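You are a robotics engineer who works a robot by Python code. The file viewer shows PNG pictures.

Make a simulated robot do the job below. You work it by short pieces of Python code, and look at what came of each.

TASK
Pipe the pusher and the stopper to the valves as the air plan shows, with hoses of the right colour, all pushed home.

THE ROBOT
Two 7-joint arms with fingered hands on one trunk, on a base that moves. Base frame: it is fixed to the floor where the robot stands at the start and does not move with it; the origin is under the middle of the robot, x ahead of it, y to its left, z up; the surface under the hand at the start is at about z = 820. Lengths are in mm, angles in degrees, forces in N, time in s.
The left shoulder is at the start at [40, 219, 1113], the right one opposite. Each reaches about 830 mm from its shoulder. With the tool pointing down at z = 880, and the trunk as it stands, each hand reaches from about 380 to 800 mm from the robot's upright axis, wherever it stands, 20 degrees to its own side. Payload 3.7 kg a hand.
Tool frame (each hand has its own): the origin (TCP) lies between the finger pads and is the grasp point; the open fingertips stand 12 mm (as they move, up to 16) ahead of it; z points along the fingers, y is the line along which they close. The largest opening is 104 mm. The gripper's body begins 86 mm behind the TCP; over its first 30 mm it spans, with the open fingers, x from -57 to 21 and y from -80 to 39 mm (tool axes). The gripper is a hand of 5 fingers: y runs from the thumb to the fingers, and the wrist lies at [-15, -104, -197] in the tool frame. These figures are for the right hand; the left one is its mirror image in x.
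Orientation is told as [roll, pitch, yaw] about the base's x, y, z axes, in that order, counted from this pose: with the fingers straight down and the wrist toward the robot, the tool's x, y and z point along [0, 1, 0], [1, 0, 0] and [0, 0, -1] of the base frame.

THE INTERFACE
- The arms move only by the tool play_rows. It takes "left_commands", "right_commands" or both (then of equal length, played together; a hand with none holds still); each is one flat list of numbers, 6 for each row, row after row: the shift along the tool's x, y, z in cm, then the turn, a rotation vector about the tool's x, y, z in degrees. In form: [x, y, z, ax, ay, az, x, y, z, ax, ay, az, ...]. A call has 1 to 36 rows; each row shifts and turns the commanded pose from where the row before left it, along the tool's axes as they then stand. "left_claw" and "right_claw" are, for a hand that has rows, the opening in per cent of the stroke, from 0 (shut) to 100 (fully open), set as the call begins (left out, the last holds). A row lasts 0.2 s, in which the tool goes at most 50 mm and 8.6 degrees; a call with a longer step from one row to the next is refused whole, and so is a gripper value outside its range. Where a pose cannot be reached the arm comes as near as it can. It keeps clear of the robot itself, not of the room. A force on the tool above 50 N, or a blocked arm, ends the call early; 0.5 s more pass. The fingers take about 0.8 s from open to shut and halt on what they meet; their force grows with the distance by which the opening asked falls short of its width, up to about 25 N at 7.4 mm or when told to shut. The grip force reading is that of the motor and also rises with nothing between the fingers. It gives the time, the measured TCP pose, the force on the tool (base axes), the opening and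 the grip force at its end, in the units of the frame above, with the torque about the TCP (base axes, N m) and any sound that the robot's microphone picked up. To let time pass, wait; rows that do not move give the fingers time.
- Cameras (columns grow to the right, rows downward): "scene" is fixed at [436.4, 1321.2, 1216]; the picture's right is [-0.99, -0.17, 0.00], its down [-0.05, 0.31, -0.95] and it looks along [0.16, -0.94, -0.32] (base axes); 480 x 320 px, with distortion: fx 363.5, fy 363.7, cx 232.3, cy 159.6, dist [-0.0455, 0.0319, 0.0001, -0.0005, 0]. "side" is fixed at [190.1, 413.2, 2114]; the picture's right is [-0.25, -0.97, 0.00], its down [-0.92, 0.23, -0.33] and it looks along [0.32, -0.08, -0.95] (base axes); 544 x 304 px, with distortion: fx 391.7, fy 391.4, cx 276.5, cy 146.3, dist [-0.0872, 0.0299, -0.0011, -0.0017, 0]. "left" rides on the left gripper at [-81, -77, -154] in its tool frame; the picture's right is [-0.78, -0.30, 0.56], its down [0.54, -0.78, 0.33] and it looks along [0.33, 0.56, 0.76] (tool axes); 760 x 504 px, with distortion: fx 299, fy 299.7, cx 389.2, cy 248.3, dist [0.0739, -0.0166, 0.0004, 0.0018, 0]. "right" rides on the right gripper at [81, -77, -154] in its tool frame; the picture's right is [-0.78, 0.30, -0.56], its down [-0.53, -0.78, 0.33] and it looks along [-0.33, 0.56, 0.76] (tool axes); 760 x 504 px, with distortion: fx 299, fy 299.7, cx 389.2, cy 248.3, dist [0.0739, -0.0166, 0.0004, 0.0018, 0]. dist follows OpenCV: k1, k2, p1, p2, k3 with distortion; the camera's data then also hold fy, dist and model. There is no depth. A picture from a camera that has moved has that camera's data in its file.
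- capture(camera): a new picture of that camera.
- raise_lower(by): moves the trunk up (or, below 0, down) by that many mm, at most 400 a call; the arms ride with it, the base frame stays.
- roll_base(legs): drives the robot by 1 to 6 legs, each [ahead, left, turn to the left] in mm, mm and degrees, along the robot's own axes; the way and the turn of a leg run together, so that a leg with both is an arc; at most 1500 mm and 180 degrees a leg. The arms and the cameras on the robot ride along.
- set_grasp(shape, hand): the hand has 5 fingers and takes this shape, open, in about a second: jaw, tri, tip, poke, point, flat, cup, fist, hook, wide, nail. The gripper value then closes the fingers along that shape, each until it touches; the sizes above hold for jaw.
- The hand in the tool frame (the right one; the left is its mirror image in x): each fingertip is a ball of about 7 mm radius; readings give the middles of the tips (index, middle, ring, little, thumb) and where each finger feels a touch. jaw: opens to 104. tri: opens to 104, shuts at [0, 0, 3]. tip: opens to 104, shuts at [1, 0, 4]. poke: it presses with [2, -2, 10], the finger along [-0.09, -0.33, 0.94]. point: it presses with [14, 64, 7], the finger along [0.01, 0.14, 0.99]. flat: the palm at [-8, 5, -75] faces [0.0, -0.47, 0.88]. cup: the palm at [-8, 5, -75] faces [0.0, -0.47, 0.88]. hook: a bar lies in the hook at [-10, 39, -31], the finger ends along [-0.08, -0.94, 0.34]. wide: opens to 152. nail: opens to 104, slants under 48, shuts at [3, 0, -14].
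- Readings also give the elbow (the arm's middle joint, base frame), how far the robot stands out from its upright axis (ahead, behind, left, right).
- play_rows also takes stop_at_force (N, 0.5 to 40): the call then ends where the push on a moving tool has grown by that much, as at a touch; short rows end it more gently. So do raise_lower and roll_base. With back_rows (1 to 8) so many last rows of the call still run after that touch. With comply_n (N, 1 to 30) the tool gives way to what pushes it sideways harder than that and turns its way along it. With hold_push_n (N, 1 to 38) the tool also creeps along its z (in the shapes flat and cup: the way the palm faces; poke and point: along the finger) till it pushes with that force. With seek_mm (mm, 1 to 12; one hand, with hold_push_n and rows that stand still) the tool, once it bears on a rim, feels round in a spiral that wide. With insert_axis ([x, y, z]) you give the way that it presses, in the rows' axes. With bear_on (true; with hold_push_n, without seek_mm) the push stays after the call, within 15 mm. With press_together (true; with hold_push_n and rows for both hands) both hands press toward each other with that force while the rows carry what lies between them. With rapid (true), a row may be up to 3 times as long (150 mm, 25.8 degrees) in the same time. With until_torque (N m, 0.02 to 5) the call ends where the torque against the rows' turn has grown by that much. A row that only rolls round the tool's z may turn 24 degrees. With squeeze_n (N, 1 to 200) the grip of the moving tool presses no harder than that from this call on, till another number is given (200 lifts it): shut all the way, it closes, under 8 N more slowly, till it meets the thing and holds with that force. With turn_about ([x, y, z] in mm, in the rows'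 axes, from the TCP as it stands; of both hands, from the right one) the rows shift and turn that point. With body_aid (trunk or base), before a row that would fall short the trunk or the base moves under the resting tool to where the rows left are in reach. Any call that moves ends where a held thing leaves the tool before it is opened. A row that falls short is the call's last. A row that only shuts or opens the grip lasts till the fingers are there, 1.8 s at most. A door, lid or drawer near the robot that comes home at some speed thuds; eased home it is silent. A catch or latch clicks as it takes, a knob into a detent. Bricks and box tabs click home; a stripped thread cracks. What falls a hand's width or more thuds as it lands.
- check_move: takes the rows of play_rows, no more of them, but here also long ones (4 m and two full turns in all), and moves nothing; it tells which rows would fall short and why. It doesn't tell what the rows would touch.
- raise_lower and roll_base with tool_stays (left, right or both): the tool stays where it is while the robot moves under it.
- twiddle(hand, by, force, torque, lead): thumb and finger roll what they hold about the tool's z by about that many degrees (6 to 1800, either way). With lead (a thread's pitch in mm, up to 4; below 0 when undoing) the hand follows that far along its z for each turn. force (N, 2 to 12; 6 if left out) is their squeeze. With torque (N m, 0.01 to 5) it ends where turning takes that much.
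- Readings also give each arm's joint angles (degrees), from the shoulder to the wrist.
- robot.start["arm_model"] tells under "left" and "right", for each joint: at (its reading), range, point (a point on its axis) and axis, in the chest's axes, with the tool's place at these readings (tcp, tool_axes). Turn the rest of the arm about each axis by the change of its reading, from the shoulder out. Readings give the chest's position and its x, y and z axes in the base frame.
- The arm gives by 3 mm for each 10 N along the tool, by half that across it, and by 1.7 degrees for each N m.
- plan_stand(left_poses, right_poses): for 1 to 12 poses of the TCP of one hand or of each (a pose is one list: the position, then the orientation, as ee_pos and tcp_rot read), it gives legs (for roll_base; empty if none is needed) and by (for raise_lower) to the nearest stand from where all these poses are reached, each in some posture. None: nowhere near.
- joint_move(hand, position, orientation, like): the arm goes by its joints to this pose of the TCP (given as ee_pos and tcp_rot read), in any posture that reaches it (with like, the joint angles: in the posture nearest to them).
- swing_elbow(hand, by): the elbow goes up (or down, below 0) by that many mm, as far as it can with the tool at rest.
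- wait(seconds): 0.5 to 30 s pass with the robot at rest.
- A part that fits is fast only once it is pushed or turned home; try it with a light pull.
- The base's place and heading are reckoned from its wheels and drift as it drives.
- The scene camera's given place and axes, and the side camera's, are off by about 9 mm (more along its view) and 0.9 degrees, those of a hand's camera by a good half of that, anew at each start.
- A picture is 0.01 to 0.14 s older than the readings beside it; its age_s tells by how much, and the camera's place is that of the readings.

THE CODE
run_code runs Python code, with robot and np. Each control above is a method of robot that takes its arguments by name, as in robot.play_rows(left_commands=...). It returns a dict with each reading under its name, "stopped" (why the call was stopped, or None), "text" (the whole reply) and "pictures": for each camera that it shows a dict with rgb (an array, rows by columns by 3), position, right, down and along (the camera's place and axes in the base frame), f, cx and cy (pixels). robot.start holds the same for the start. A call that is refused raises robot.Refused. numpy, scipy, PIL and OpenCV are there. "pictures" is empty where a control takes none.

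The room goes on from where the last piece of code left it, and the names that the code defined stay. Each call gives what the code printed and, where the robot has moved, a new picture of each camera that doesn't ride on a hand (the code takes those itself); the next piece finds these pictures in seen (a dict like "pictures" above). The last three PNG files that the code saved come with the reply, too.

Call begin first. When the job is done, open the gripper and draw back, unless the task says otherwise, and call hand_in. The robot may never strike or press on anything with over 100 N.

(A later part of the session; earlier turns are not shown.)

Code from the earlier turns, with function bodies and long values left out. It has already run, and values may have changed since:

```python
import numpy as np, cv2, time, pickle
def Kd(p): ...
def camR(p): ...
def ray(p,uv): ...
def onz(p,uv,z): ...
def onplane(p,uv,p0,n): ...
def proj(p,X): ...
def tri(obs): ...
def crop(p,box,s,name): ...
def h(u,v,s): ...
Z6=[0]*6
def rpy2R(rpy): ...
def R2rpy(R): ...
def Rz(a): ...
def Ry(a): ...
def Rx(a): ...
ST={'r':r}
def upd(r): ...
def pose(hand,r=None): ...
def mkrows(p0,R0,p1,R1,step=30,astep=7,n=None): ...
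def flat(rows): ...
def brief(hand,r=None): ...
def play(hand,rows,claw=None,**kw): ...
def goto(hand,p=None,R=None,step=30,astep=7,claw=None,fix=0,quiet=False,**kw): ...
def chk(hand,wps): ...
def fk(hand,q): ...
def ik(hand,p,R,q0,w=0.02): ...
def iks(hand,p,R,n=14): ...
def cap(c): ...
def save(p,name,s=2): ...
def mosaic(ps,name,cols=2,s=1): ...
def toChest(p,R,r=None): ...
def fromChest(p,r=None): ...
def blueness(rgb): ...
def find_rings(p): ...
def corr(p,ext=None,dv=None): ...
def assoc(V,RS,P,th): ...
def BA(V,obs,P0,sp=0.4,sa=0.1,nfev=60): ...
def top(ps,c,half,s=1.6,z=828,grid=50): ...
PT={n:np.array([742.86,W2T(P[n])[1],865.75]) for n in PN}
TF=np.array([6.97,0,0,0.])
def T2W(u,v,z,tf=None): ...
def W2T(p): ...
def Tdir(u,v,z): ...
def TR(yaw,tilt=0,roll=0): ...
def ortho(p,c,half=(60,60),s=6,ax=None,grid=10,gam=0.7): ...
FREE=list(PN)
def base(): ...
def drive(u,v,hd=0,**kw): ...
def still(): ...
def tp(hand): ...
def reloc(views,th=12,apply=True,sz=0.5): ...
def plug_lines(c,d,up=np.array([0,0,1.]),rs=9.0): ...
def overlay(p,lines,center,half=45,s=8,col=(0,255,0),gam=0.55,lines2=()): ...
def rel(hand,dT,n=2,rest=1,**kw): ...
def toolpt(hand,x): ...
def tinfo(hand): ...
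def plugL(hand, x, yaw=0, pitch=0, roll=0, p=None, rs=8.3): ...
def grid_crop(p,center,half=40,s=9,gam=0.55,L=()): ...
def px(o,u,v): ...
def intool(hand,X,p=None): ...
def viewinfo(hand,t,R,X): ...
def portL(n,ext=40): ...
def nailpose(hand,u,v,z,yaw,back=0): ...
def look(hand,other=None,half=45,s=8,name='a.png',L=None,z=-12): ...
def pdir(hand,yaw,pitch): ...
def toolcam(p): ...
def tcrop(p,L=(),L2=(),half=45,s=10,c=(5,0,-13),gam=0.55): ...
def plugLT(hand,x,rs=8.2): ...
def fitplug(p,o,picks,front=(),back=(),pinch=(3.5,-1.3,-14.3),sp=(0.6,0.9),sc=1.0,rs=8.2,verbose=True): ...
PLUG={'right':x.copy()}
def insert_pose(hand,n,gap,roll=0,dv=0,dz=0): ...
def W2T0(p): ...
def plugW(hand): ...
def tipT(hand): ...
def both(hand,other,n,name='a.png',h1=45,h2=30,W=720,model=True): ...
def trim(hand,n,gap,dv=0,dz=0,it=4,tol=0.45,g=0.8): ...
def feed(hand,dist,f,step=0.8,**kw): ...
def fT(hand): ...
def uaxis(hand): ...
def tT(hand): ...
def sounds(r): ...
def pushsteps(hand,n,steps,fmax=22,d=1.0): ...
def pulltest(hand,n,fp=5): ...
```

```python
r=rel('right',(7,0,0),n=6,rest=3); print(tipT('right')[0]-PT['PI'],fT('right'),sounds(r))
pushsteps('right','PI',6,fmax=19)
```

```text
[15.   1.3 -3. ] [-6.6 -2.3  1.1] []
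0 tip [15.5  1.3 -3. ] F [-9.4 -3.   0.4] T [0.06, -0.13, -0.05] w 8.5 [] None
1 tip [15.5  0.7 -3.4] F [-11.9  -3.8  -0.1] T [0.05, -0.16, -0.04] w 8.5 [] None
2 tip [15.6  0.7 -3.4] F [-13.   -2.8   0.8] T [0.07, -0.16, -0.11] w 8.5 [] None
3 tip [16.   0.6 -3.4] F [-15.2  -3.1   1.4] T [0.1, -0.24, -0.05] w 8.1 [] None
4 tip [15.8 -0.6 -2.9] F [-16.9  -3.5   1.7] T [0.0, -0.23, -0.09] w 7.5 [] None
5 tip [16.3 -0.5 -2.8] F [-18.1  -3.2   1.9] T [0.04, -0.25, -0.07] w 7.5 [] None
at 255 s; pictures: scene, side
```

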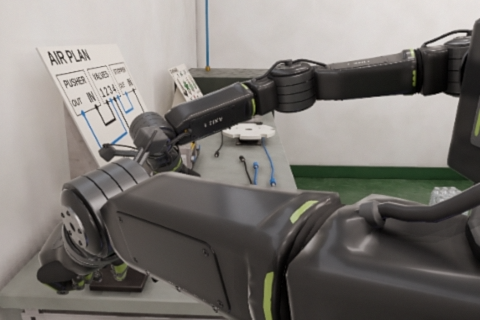

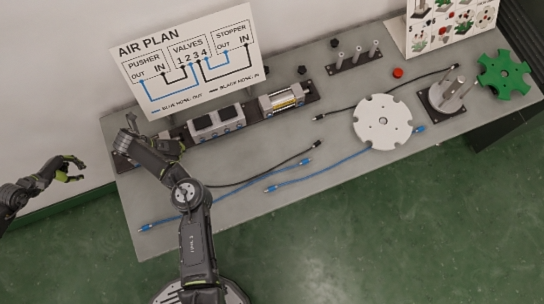

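```python
def unload(hand):
    for k in range(6):
        F=fT(hand)
        if abs(F[0])<2.0: break
        rel(hand,(np.clip(F[0]*0.4,-5,5),0,0),n=3,rest=3)
    print('unloaded',fT(hand))
unload('right')
r=play('right',[Z6]*5,claw=27); brief('right')
r=rel('right',(-6,0,0),n=2,rest=0,stop_at_force=5); 
r=rel('right',(-10,0,45),n=12,rest=1,stop_at_force=5); brief('right')
if not r['stopped']:
    goto('right',T2W(620,520,950),TR(-55,10,10)); still()
    pa=cap('right'); pb=cap('left'); mosaic([pb,pa],'b.png')
    mosaic([ortho(p,T2W(*PT['PI'])-Tdir(15,0,0),half=(35,40),s=7) for p in (pb,pa)],'a.png')
```

```text
unloaded [-0.1 -2.6 -0.7]
right pos [654.8, 636.5, 850.5] rot [-7.4, 5.0, -89.4] F [0.41, -0.85, -0.17] T [-0.04, 0.02, -0.04] w 29.0 g 0.2 stop None
right pos [639.3, 633.6, 895.1] rot [-7.4, 5.0, -89.4] F [-0.3, -0.2, -0.6] T [0.01, 0.01, 0.01] w 29.0 g 0.0 stop None
right pos [552.1, 583.0, 950.4] rot [10.1, 9.9, -46.4] F [0.7, -0.4, -0.1] T [-0.04, 0.02, 0.0] w 29.0 g 0.0 stop None
at 266 s; pictures: scene, side, b.png, a.png
```

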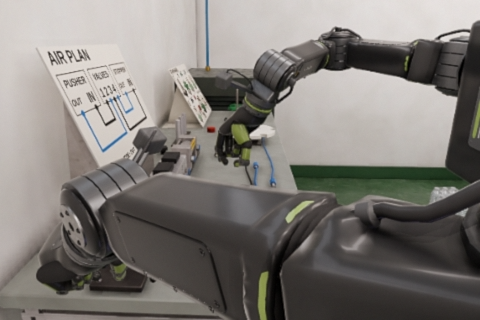

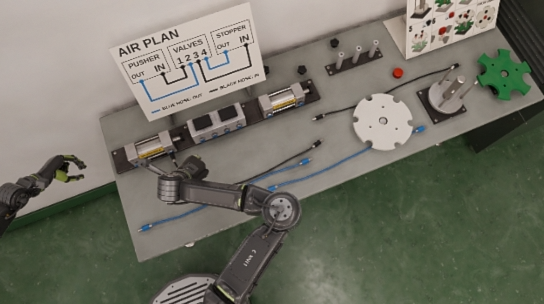

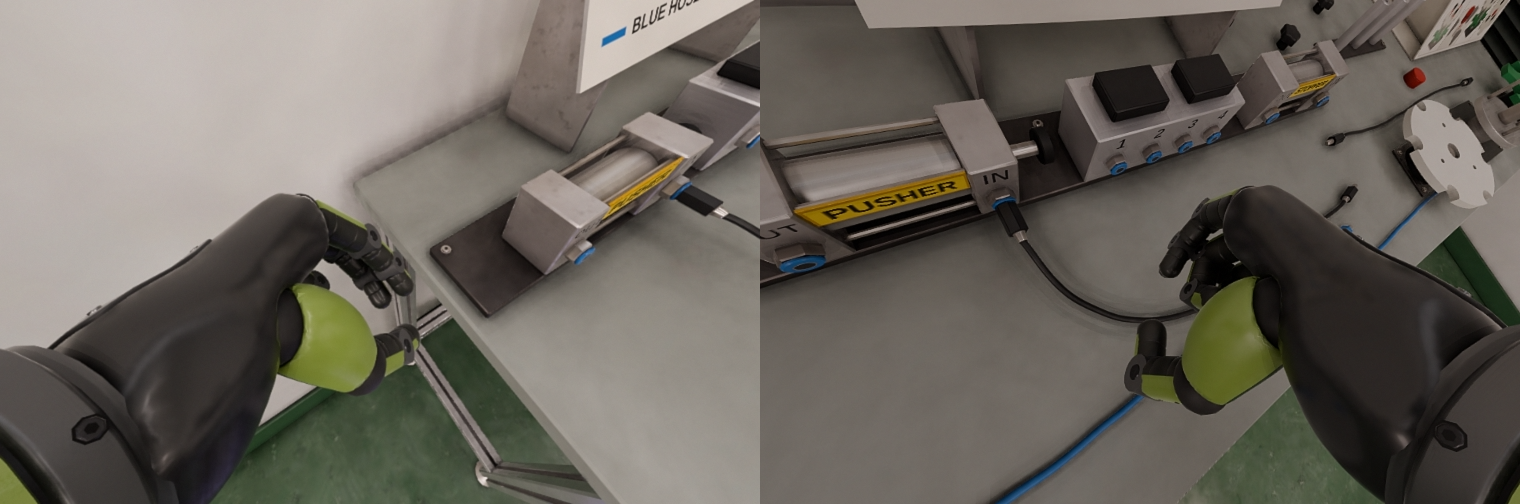

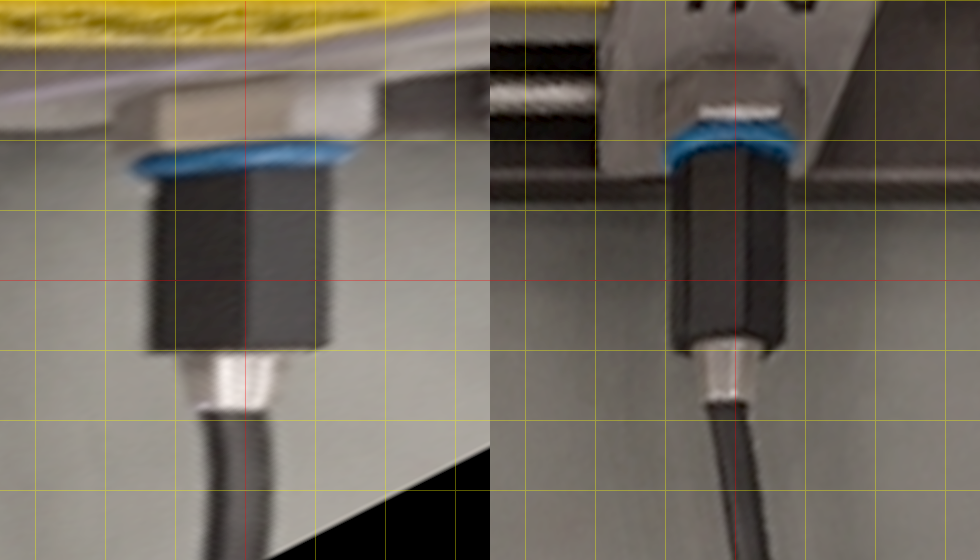

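```python
FREE.remove('PI')
drive(158,900)
still(); v1=cap('right'); v1l=cap('left')
goto('right',T2W(570,640,930),TR(-20,0,5)); still(); v2=cap('right')
goto('right',T2W(545,700,900),TR(0,0,0)); still(); v3=cap('right')
reloc([v1,v2,v3,v1l])
print(ST['r']['right_joint angles'])
mosaic([ortho(p,T2W(541,722,826.7),half=(50,40),s=7) for p in [v2,v3]],'a.png'); mosaic([v1,v3],'b.png')
```

```text
base [154.5 904.2   0.5] None
right pos [490.7, 695.2, 931.1] rot [-0.1, 5.2, -13.1] F [-0.3, -0.3, 0.1] T [-0.01, -0.03, 0.02] w 29.0 g 0.1 stop None
right pos [457.9, 756.5, 898.6] rot [0.1, 0.0, 6.7] F [0.1, 0.0, 0.0] T [0.02, 0.02, -0.02] w 29.0 g 0.1 stop None
reloc ['0PO', '1PO', '2PO'] rms 0.76 tf [6.66, -1.88, -6.36, -0.5] shift at V2 [ 0.6 -1.1 -0.5] dA -0.01
[90.1, 61.9, -110.1, 138.3, -143.5, 72.7, -90.8]
at 272 s; pictures: scene, side, a.png, b.png
```

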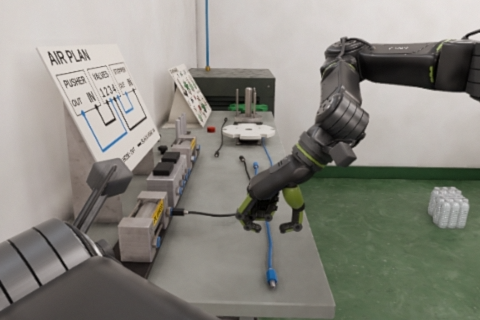

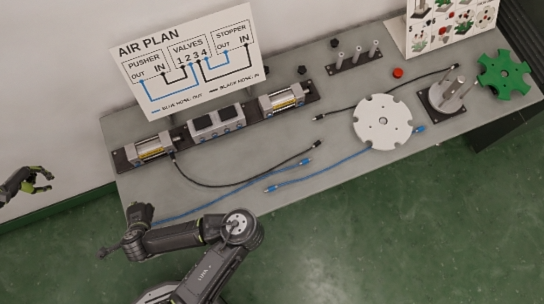

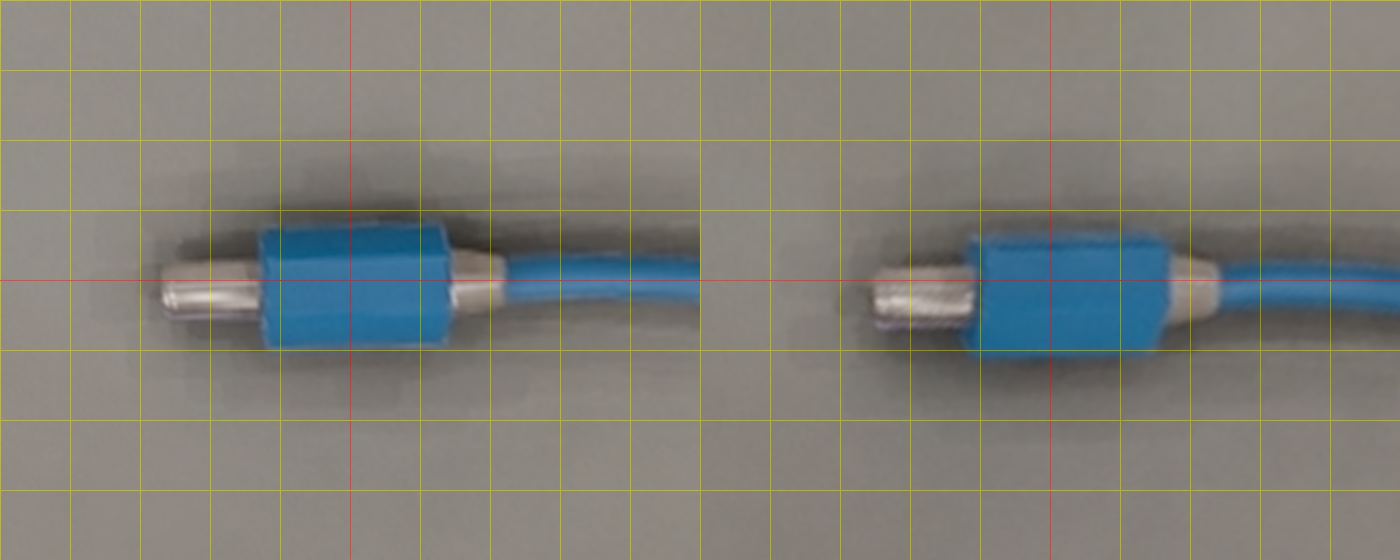

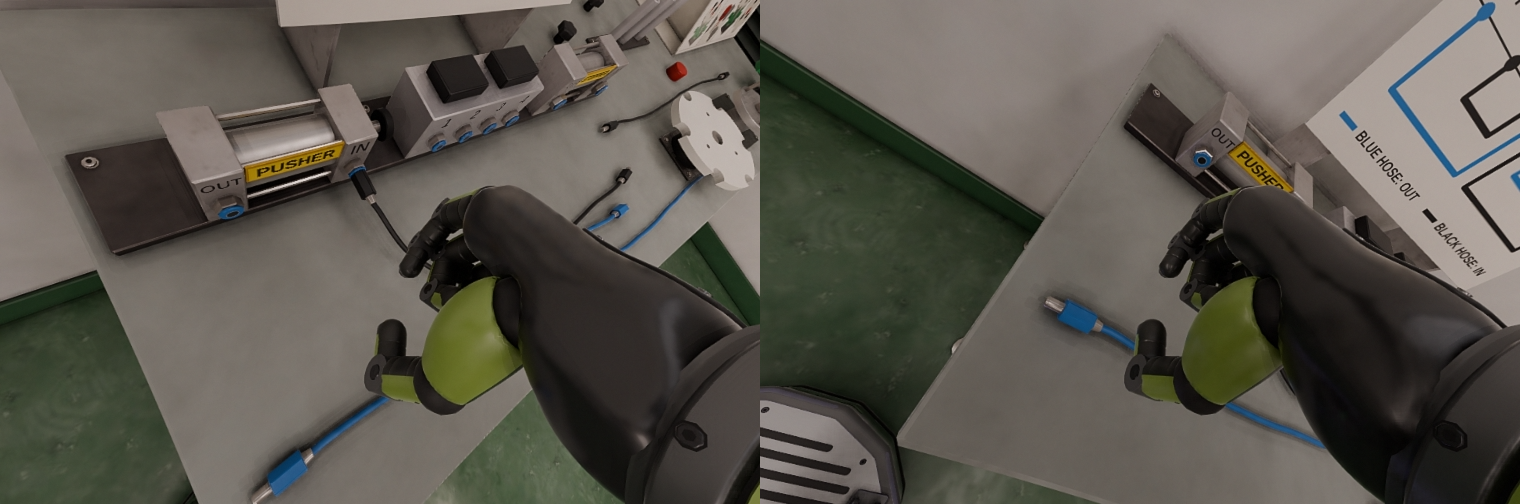

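```python
def pick_down(hand,u,v,yaw,back=1.5):
    p,R=nailpose(hand,u,v,850,yaw,back); r=goto(hand,p,R,step=15,astep=5,quiet=True,claw=27)
    if r['stopped']: brief(hand); return False
    p,R=nailpose(hand,u,v,830,yaw,back); r=goto(hand,p,R,step=5,stop_at_force=4,quiet=True)
    if r['stopped']: brief(hand); return False
    p,R=nailpose(hand,u,v,818,yaw,back); r=goto(hand,p,R,step=3,stop_at_force=4,quiet=True)
    if r['stopped']: brief(hand); return False
    r=play(hand,[Z6]*9,hold_push_n=3); brief(hand); tinfo(hand); return True
def pick_close(hand):
    r=play(hand,[Z6]*7,claw=0,hold_push_n=3,squeeze_n=5); brief(hand)
    if r['stopped']: return False
    r=play(hand,[[0,0,-0.3,0,0,0]]*5+[Z6]*2)
    if r['stopped']: brief(hand); return False
    for sq in [10,16,24]:
        r=play(hand,[Z6]*5,claw=0,squeeze_n=sq)
        if r['stopped']: brief(hand); return False
    r=upd(robot.wait(seconds=1.5)); brief(hand); tinfo(hand); return True
def own(hand,name='a.png',L=(),s=10,sc=1):
    p=cap(hand); im,o=tcrop(p,L,s=s); mosaic([im],name,cols=1,s=sc); return p,o
if pick_down('right',539.3,720.8,1.5): pa,o=own('right',s=7)
```

```text
right pos [451.2, 768.9, 812.9] rot [0.2, 0.0, 8.2] F [0.2, -0.2, 1.8] T [0.05, -0.01, 0.01] w 28.5 g 0.0 stop None
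   >> right_touch: [[6.5, 16.9, -6.4], -, -, -, -]
  T [540.  717.5 813.4] tips [[2.4, 21.3, -14.3], [-9.2, -3.3, -46.5], [2.0, -22.7, -15.3]]
at 279 s; pictures: scene, side, a.png
```

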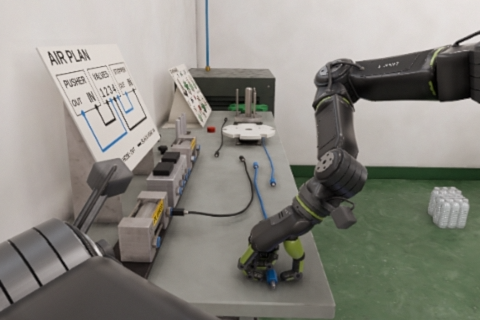

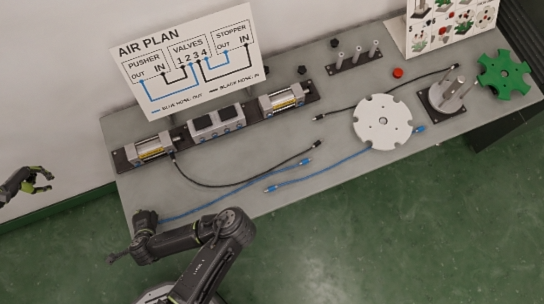

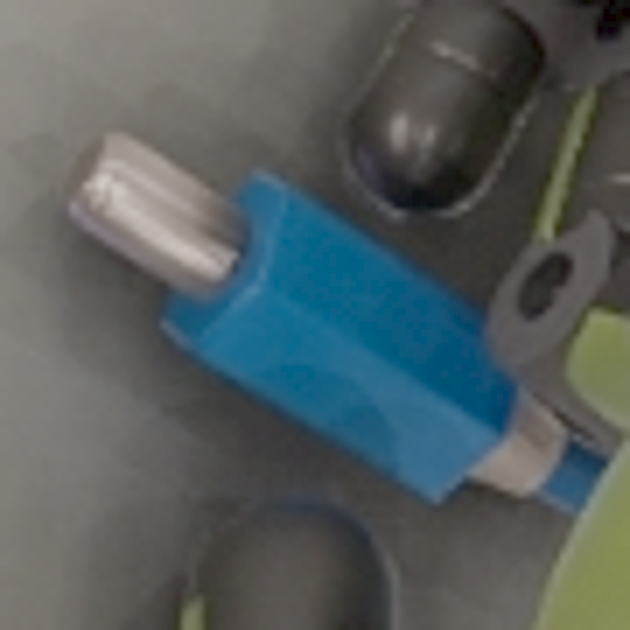

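```python
x=fitplug(pa,o,[(27,(90,168)),(-21,(535,462))],front=[(258,170),(290,197),(265,285),(192,352),(163,322)],back=[(510,435),(440,503)],pinch=(3.5,0,-13.3),sp=(4,0.7))
ok=pick_close('right')
if ok:
    r=goto('right',T2W(560,715,835),None,step=6)
    if not r['stopped']: r=goto('right',T2W(660,685,842),TR(-90,0,0),step=8,astep=3.5)
    if not r['stopped']:
        upd(robot.wait(seconds=1)); pa,o=own('right')
```

```text
plug centre [  2.7  -0.2 -13.8] yaw,pitch,roll [-0.  -0.1 59.8] tip [ 29.7  -0.2 -13.8] res [-0.1  0.5 -0.3 -0.7 -0.1  1.1  0.3 -0.3 -0.6 -0.3  0.6 -0.7  0.3  0.  -0.4  1.   0.1 -0.5] sd [0.4 0.4 0.6 0.7 1.  1.5]
right pos [451.0, 768.8, 812.6] rot [0.2, 0.1, 8.2] F [0.56, -0.34, 3.36] T [0.02, -0.04, -0.02] w 13.3 g 4.8 stop None
   >> right_touch: [[3.9, 10.8, -11.8], -, -, -, [1.9, -10.0, -13.0]]
right pos [452.3, 768.0, 827.3] rot [0.1, 0.2, 8.2] F [0.09, 0.03, 0.01] T [0.03, 0.04, 0.0] w 9.0 g 24.1 stop None
   >> right_touch: [[1.6, 7.1, -13.7], -, -, -, [2.4, -8.4, -15.0]]
  T [540.9 716.5 827.8] tips [[3.0, 10.4, -14.6], [-8.3, -1.6, -58.1], [2.3, -13.5, -14.9]]
right pos [470.1, 769.7, 834.5] rot [0.1, 0.3, 8.2] F [-0.5, -0.4, 0.1] T [-0.01, 0.01, 0.01] w 9.0 g 23.9 stop None
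   >> right_touch: [[1.9, 6.8, -14.1], -, -, -, [2.8, -9.0, -13.0]]
right pos [573.4, 749.6, 841.4] rot [0.3, 0.2, -83.6] F [0.0, 0.7, 0.8] T [-0.04, 0.04, -0.03] w 8.6 g 24.3 stop None
   >> right_touch: [[2.0, 6.4, -14.7], -, -, -, [2.9, -8.2, -13.7]]
at 295 s; pictures: scene, side, a.png
```

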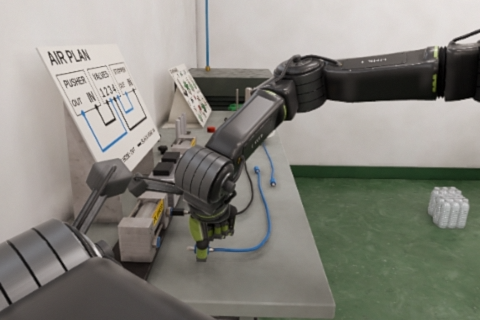

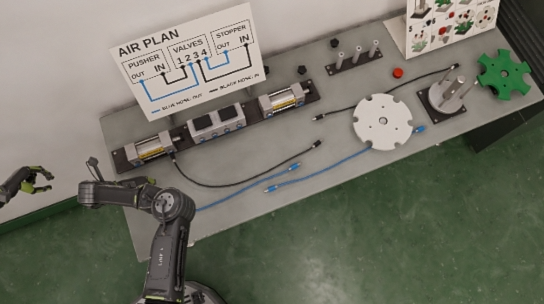

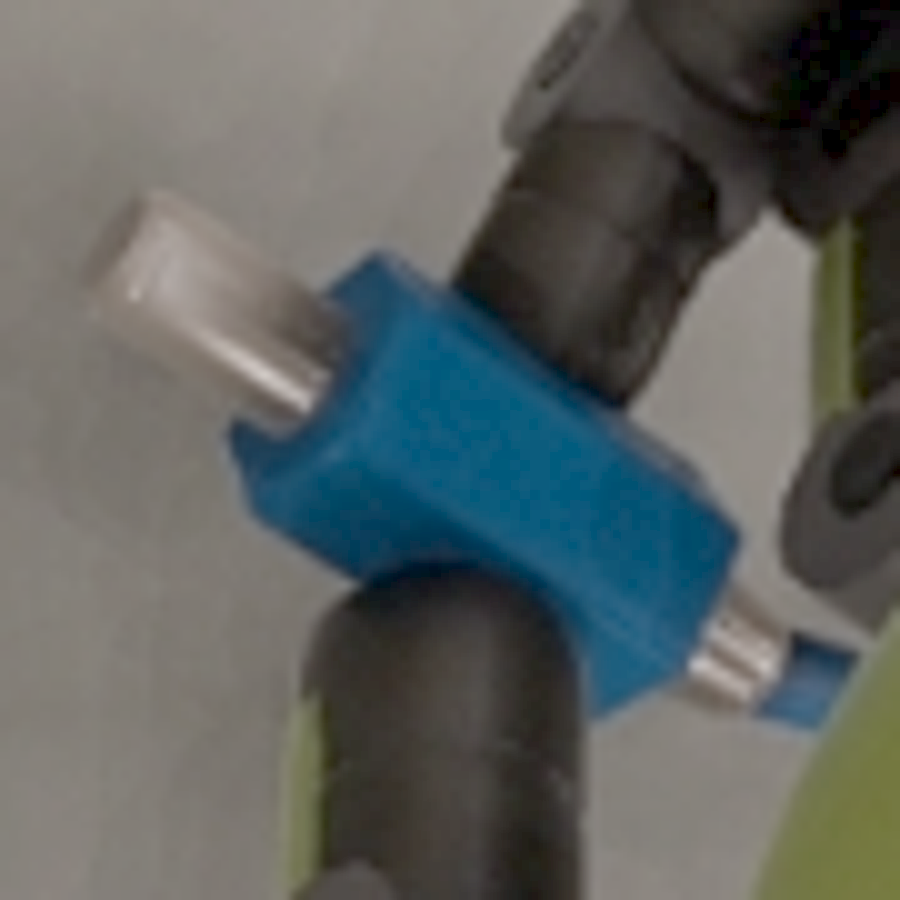

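```python
x=fitplug(pa,o,[(27,(112,250)),(-21,(745,665))],front=[(378,250),(415,312),(350,452),(252,510),(227,432)],back=[(742,538),(685,672),(598,718)],pinch=(2.5,-1.1,-14.2))
PLUG['right']=x
p,R=insert_pose('right','PO',36,roll=5); r=goto('right',p,R,step=4,astep=2)
r=goto('left',T2W(770,930,920),TR(-25,-30,0),step=20)
def both(hand,other,n,name='a.png',h1=45,h2=30,W=720,model=True,ctr=None):
    ps=[cap(hand)]+([cap(other)] if other else []); tt,dd=tipT(hand)
    cc=T2W(*((tt+PT[n])/2 if tt[0]<PT[n][0]-8 else tt+np.array([-3,0,0]))); ims=[]
    for p,hf in zip(ps,(h1,h2)):
        s=W//(2*hf); L=plugW(hand) if model else []
        im=overlay(p,[L[0],L[2]] if L else [],cc,half=hf,s=s,lines2=portL(n,ext=max(5,PT[n][0]-tt[0])))
        ims.append(np.pad(im,((0,W-im.shape[0]),(0,W-im.shape[1]),(0,0))))
    mosaic(ims,name,cols=len(ims)); print('tip-port',tt-PT[n],'dir',np.round(np.degrees(dd[1:]),1)); return ps
still(); ps=both('right','left','PO',h1=60,h2=40)
```

```text
plug centre [  3.5  -1.2 -14.2] yaw,pitch,roll [-0.9 -2.7 44. ] tip [ 30.5  -1.6 -15.5] res [ 0.8  0.  -0.2 -0.8  0.2  0.1 -0.4  0.3 -0.5 -0.4 -0.1 -0.2 -0.1  0.5  0.6  0.3  0.7 -0.2 -0.8  0.3] sd [0.4 0.4 0.6 0.6 0.9 1.3]
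right pos [590.9, 746.3, 851.9] rot [-2.9, 5.0, -84.3] F [-0.6, -0.6, 0.4] T [0.0, 0.01, 0.03] w 8.6 g 24.1 stop None
   >> right_touch: [[1.8, 6.2, -13.2], -, -, -, [2.2, -8.8, -15.2]]
left pos [653.8, 1006.3, 917.3] rot [-29.8, -0.1, -18.3] F [0.1, -0.9, 1.0] T [0.03, 0.01, 0.03] w 17.3 g 0.2 stop None
   >> right_touch: [[3.0, 5.6, -14.4], -, -, -, [2.5, -8.8, -14.8]]
tip-port [-34.9   1.1  -0. ] dir [-0.  -0.2]
at 298 s; pictures: scene, side, a.png
```

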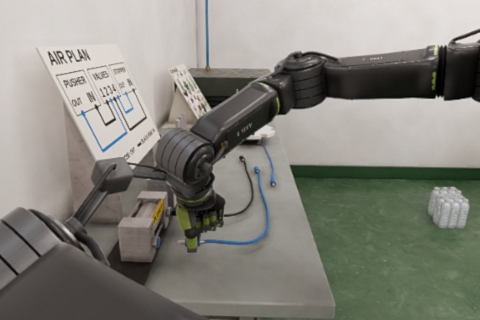

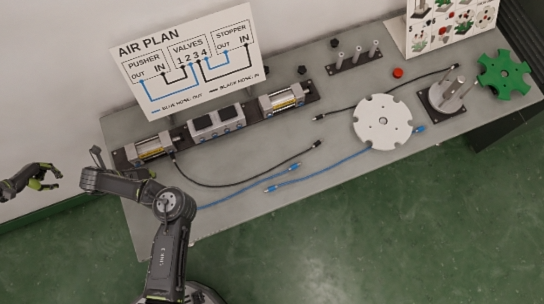

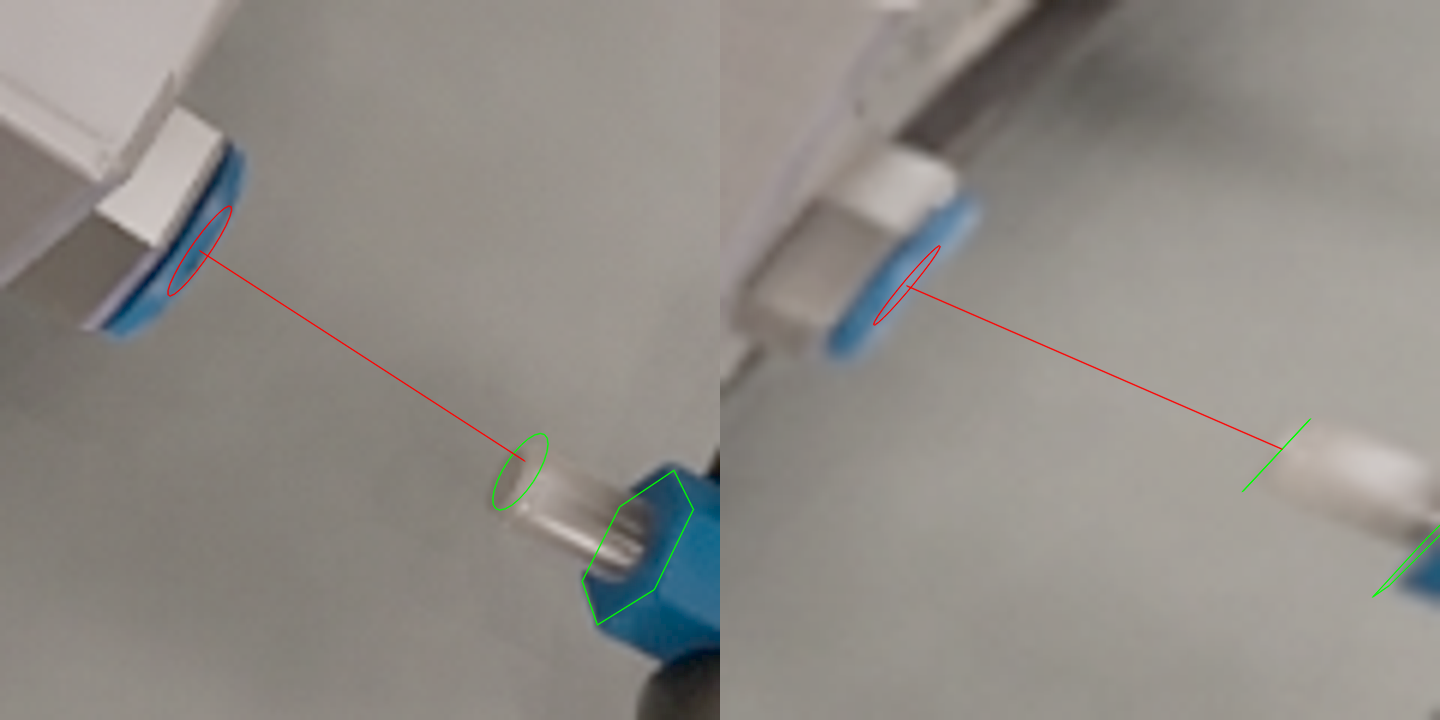

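```python
def enter(hand,n,dv,dz):
    gap=PT[n][0]-tipT(hand)[0][0]
    r=rel(hand,(gap-5,dv,dz),n=max(2,int(gap/4)),rest=2,stop_at_force=5); print('near',tipT(hand)[0]-PT[n],r['stopped'])
    if r['stopped']: return False
    r=feed(hand,22,5); still(); t=tipT(hand)[0]-PT[n]; print('fed',t,fT(hand),sounds(r))
    if t[0]<6:
        r=play(hand,[Z6]*10,hold_push_n=9,seek_mm=3,insert_axis=uaxis(hand)); brief(hand); still(); t=tipT(hand)[0]-PT[n]; print('seek',t,fT(hand))
    return t[0]>6
ok=enter('right','PO',-1.1,0); print(ok)
ps=both('right','left','PO')
```

```text
near [-4.4 -0.2 -0.5] None
fed [ 3.2 -0.1  0.7] [-1.9  1.1 -0.4] []
right pos [634.9, 752.8, 851.7] rot [1.0, 5.6, -85.7] F [-5.01, 0.12, -0.63] T [0.0, -0.1, 0.04] w 7.4 g 23.8 stop stopped in row 10 (right hand): it sank and bears again, or is held from two sides; the commanded pose is now the measured one
   >> right_touch: [[3.6, 5.9, -13.7], -, -, -, [3.9, -9.1, -13.5]]
   >> the right tool went since the first touch: [5.0, 2.7, -0.3]
   >> stopped in row 10 (right hand): it sank and bears again, or is held from two sides; the commanded pose is now the measured one
seek [7.8 0.3 2.5] [-3.8  1.2 -0.5]
True
tip-port [7.8 0.3 2.5] dir [-1.8  3.7]
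at 322 s; pictures: scene, side, a.png
```

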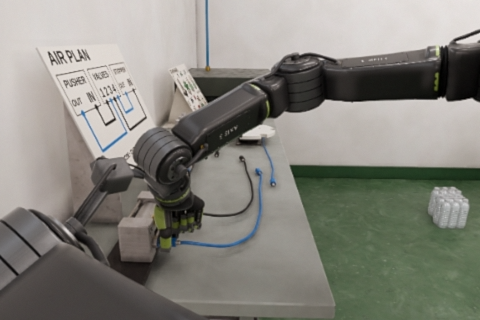

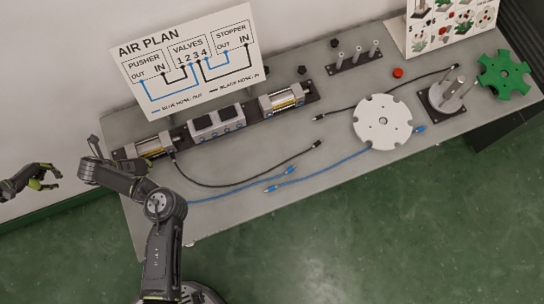

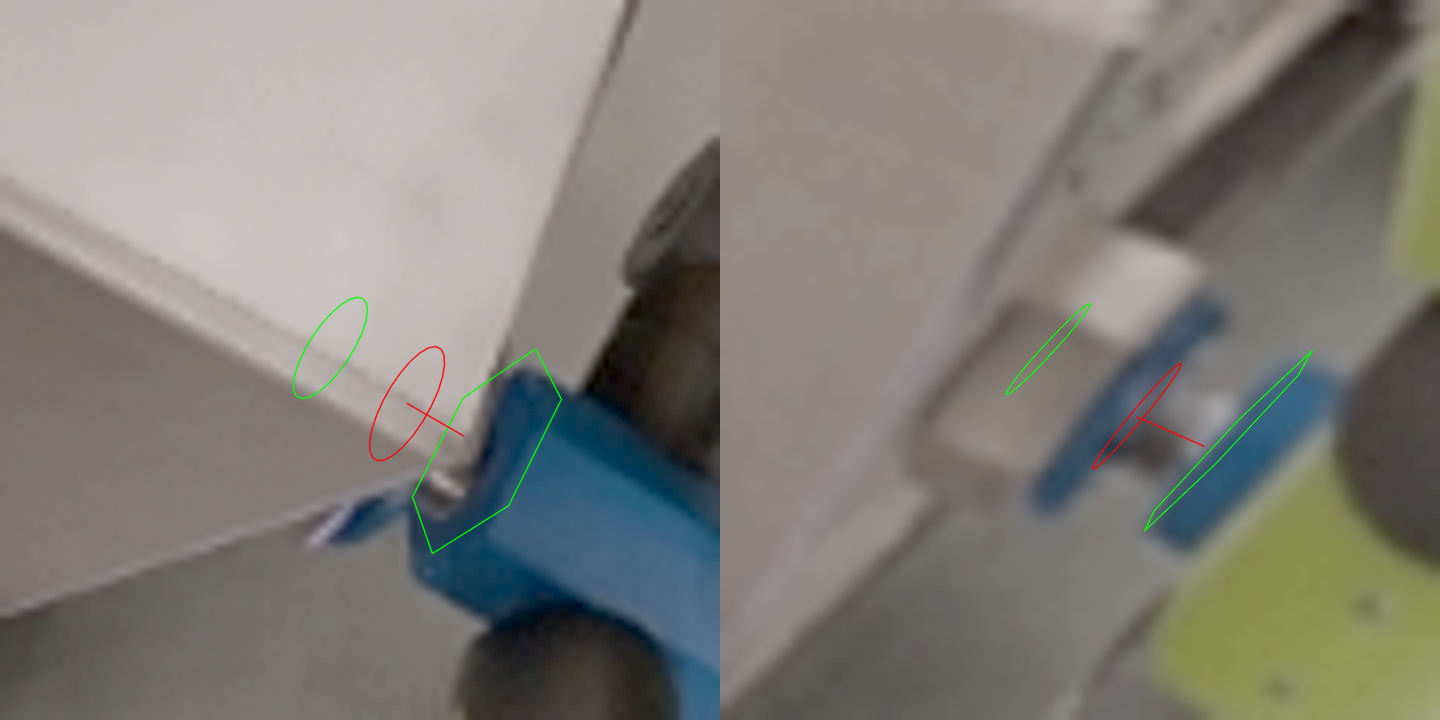

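```python
pushsteps('right','PO',12,fmax=21)
ps=both('right','left','PO')
```

```text
0 tip [8.1 0.3 2.4] F [-6.1  2.1 -0. ] T [-0.04, -0.1, 0.04] w 7.4 [] None
1 tip [9.2 0.8 1.5] F [-6.9  0.3 -0. ] T [0.0, -0.13, 0.03] w 7.4 [] None
2 tip [9.7 0.4 1.4] F [-9.   0.5 -0.5] T [-0.01, -0.17, 0.05] w 7.4 [] None
3 tip [9.7 0.5 1.4] F [-9.9  0.4 -0.6] T [-0.05, -0.08, 0.02] w 7.4 [] None
4 tip [ 8.5 -1.3  2.3] F [-12.2   0.2  -0.4] T [-0.01, -0.17, 0.01] w 7.4 [] None
5 tip [ 9.9 -0.   1.3] F [-13.8  -0.2  -0.6] T [0.02, -0.17, -0.01] w 7.4 [] None
6 tip [10.4 -0.1  1.1] F [-14.9  -0.4  -0.4] T [0.04, -0.21, -0.03] w 7.4 [] None
7 tip [13.8 -0.4  0.7] F [-11.8  -0.1  -0.2] T [0.04, -0.19, 0.02] w 7.4 ['heard: snap'] None
tip-port [13.8 -0.4  0.7] dir [-1.9  3.6]
at 331 s; pictures: scene, side, a.png
```

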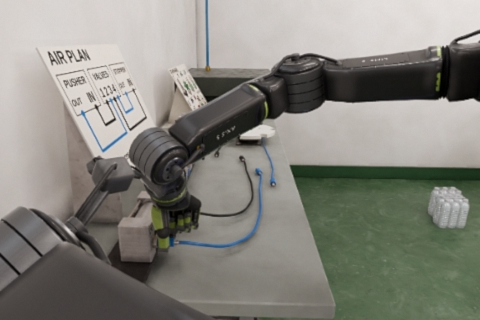

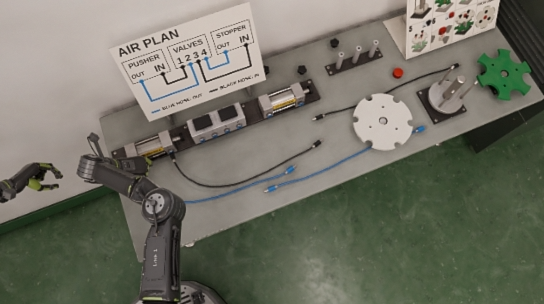

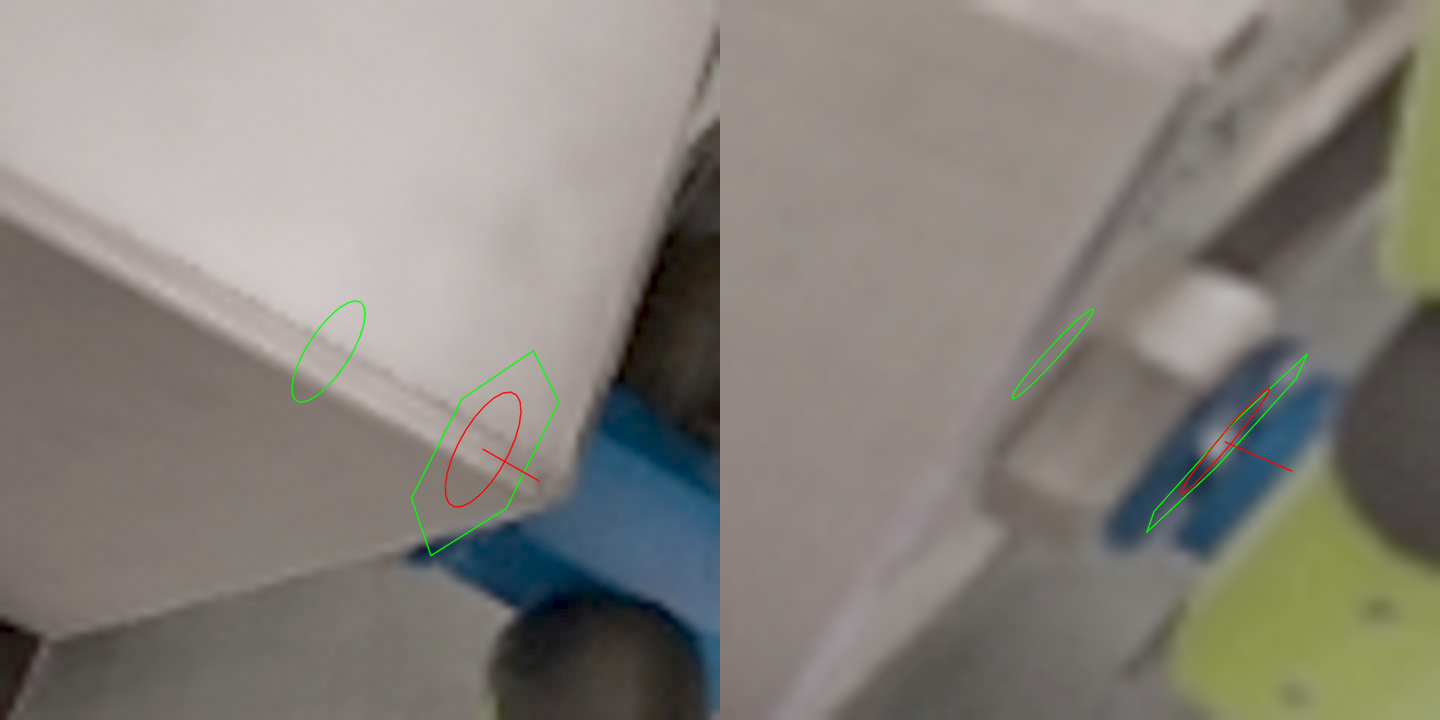

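```python
pushsteps('right','PO',9,fmax=18.5)
ps=both('right','left','PO',model=False)
```

```text
0 tip [14.1 -0.4  0.8] F [-12.1  -0.1  -0.3] T [0.01, -0.16, -0.03] w 7.4 [] None
1 tip [14.7 -0.2  0.4] F [-14.5   0.7   0.1] T [-0.02, -0.19, 0.02] w 7.1 [] None
2 tip [14.8 -0.2  0.3] F [-15.3   0.1  -0.4] T [-0.04, -0.22, 0.02] w 7.1 [] None
3 tip [15.  -0.1  2.6] F [-16.   -0.2   0.1] T [0.02, -0.18, -0.1] w 7.1 [] None
4 tip [15.9 -1.2  1. ] F [-16.3   1.   -0.1] T [-0.05, -0.26, -0.11] w 7.1 [] None
5 tip [16.3 -1.2  0.9] F [-18.    1.3  -0.1] T [-0.03, -0.23, -0.09] w 7.5 [] None
6 tip [17.1  1.4  1.2] F [-18.4   0.7   0.3] T [-0.02, -0.25, -0.12] w 7.5 [] None
7 tip [16.4 -0.5  0.6] F [-19.9   0.4   0.5] T [0.01, -0.28, -0.08] w 7.4 [] None
tip-port [16.4 -0.5  0.6] dir [-2.1  3.5]
at 340 s; pictures: scene, side, a.png
```

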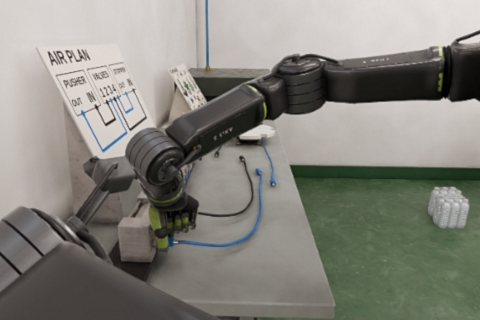

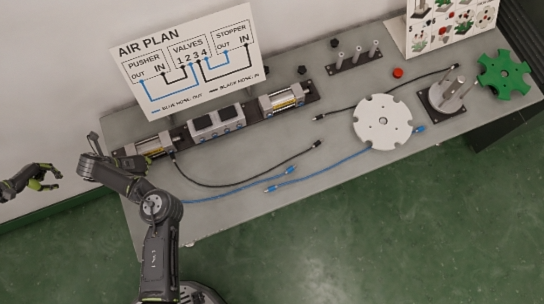

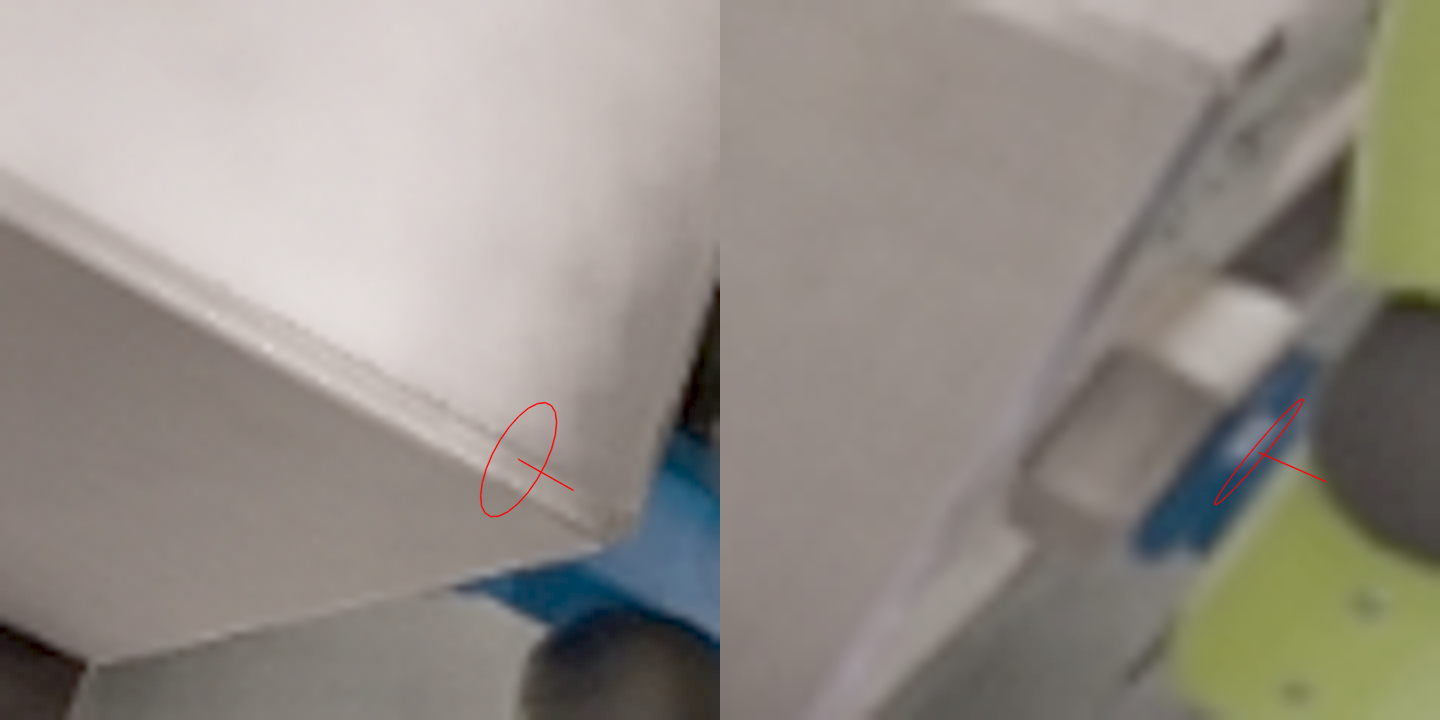

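```python
def pulltest(hand,n,fp=4.5):
    for k in range(16):
        F=fT(hand); d=-3.0 if F[0]<-8 else -1.3
        r=rel(hand,(d,0,0),n=2,rest=3); F=fT(hand)
        if r['stopped'] or F[0]>fp: break
    print(' pull tip',tipT(hand)[0]-PT[n],'F',F,'w',r[hand+'_gripper_width'],sounds(r),r['stopped'])
def release(hand,claw=27):
    unload(hand)
    r=play(hand,[Z6]*5,claw=claw)
    r=rel(hand,(-6,0,0),n=2,rest=0,stop_at_force=5)
    if r['stopped']: brief(hand); return False
    r=rel(hand,(-10,0,45),n=12,rest=1,stop_at_force=5); brief(hand)
    return not r['stopped']
pulltest('right','PO')
if release('right'):
    goto('right',T2W(661,640,930),TR(-90,0,15)); still(); pa=cap('right')
    goto('right',T2W(661,560,930),TR(-90,0,15)); still(); pa2=cap('right')
    pb=cap('left')
    mosaic([ortho(p,T2W(*PT[n])-Tdir(10,0,0),half=(22,30),s=11) for p,n in ((pa,'PO'),(pa2,'PI'),(pb,'PO'))],'a.png',cols=3)
    for p in (pa,pa2,pb): print(W2T(p['position']))
```

```text
pull tip [13.9 -0.9  1.1] F [ 5.1  1.  -2.6] w 7.2 [] None
unloaded [ 1.3  0.9 -2.4]
right pos [626.4, 750.5, 896.6] rot [0.9, 5.6, -85.7] F [0.4, 0.1, 0.5] T [0.01, -0.02, 0.0] w 28.8 g 0.2 stop None
right pos [581.3, 704.4, 928.8] rot [0.2, 15.1, -83.2] F [-0.2, 0.3, -0.2] T [0.02, 0.0, -0.05] w 28.8 g 0.0 stop None
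right pos [587.9, 627.2, 929.1] rot [0.0, 15.0, -83.3] F [-0.9, -0.8, -0.8] T [0.02, 0.03, 0.01] w 28.8 g 0.1 stop None
[ 742.1  673.5 1097.1]
[ 741.4  595.1 1097.8]
[ 702.3  968.8 1091.3]
at 355 s; pictures: scene, side, a.png
```

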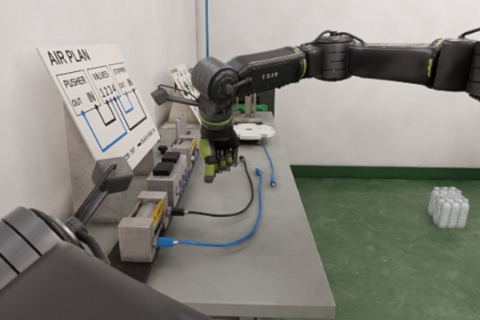

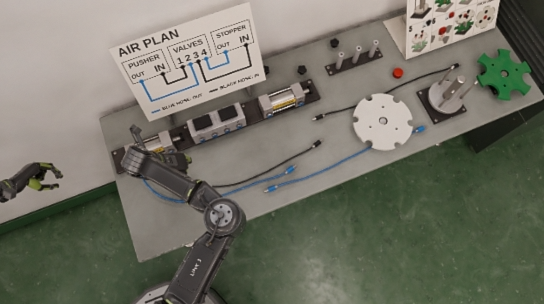

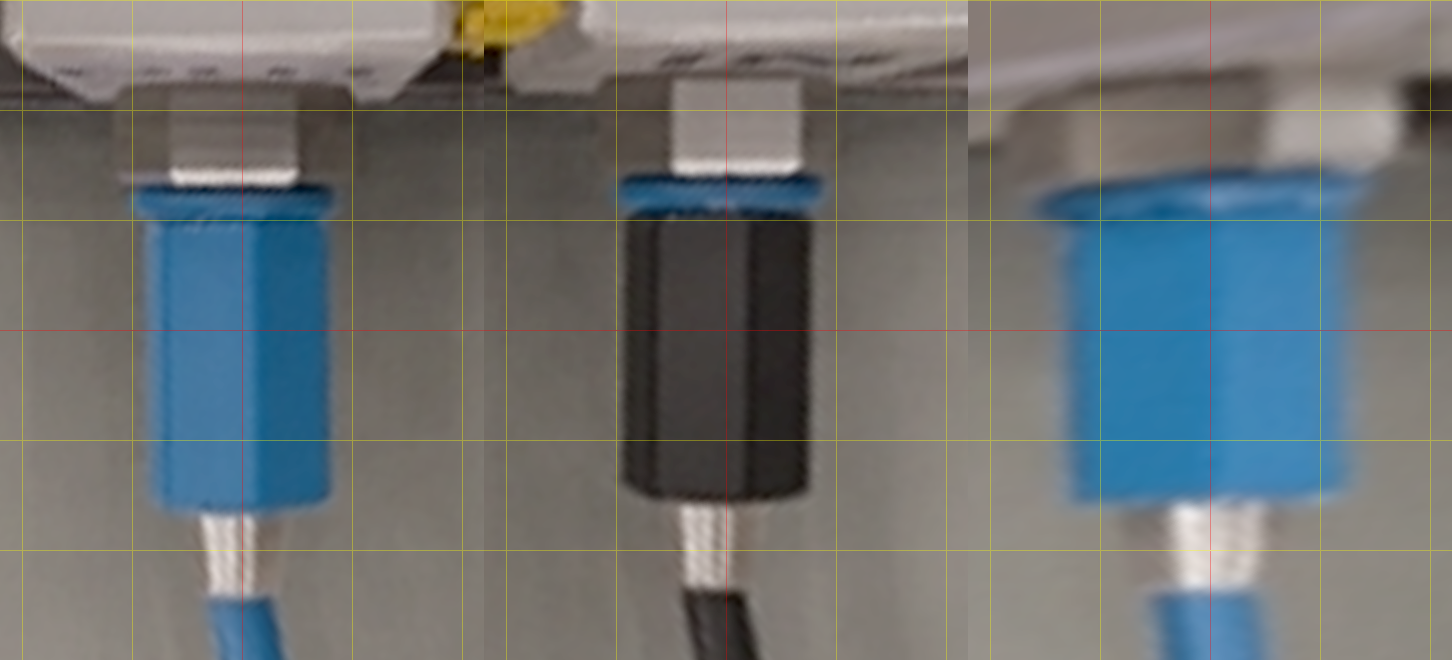

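```python
FREE.remove('PO')
goto('right',T2W(600,560,1050),TR(-40,0,5))
goto('right',T2W(530,560,1130),TR(0))
goto('left',T2W(700,1000,1030),TR(-10,-15,0))
goto('left',T2W(560,1080,1030),TR(0))
upd(robot.set_grasp(shape='nail',hand='left')); r=play('left',[Z6]*4,claw=27)
drive(158,205)
still(); v1=cap('left'); v1r=cap('right')
mosaic([v1,v1r],'b.png')
reloc([v1,v1r],th=18)
print(tp('left'),tp('right'))
```

```text
right pos [530.5, 618.1, 1050.6] rot [0.0, 5.0, -33.3] F [0.1, 0.7, 0.1] T [0.01, 0.03, 0.02] w 28.8 g 0.0 stop None
right pos [459.1, 612.0, 1128.9] rot [-0.1, -0.5, 6.8] F [0.4, -0.1, -0.1] T [0.0, -0.02, 0.01] w 28.8 g 0.0 stop None
left pos [576.3, 1070.8, 1029.9] rot [-15.0, 0.1, -3.1] F [-0.2, 0.0, -0.1] T [-0.01, 0.0, 0.01] w 17.3 g 0.0 stop None
left pos [429.7, 1131.1, 1029.3] rot [-0.3, 0.0, 6.3] F [-0.1, -0.1, -0.2] T [0.01, -0.01, 0.03] w 17.3 g 0.0 stop None
base [161.4 207.7   0.2] None
reloc ['0V1', '0V2', '0V3', '0V4', '0SO', '0SI', '1SO', '1SI'] rms 0.7 tf [6.82, -1.04, -5.71, 0.3] shift at V2 [-0.5  2.5  0.8] dA 0.16
[ 567.6  379.4 1028.9] [ 536.  -138.9 1127.9]
at 370 s; pictures: scene, side, b.png
```

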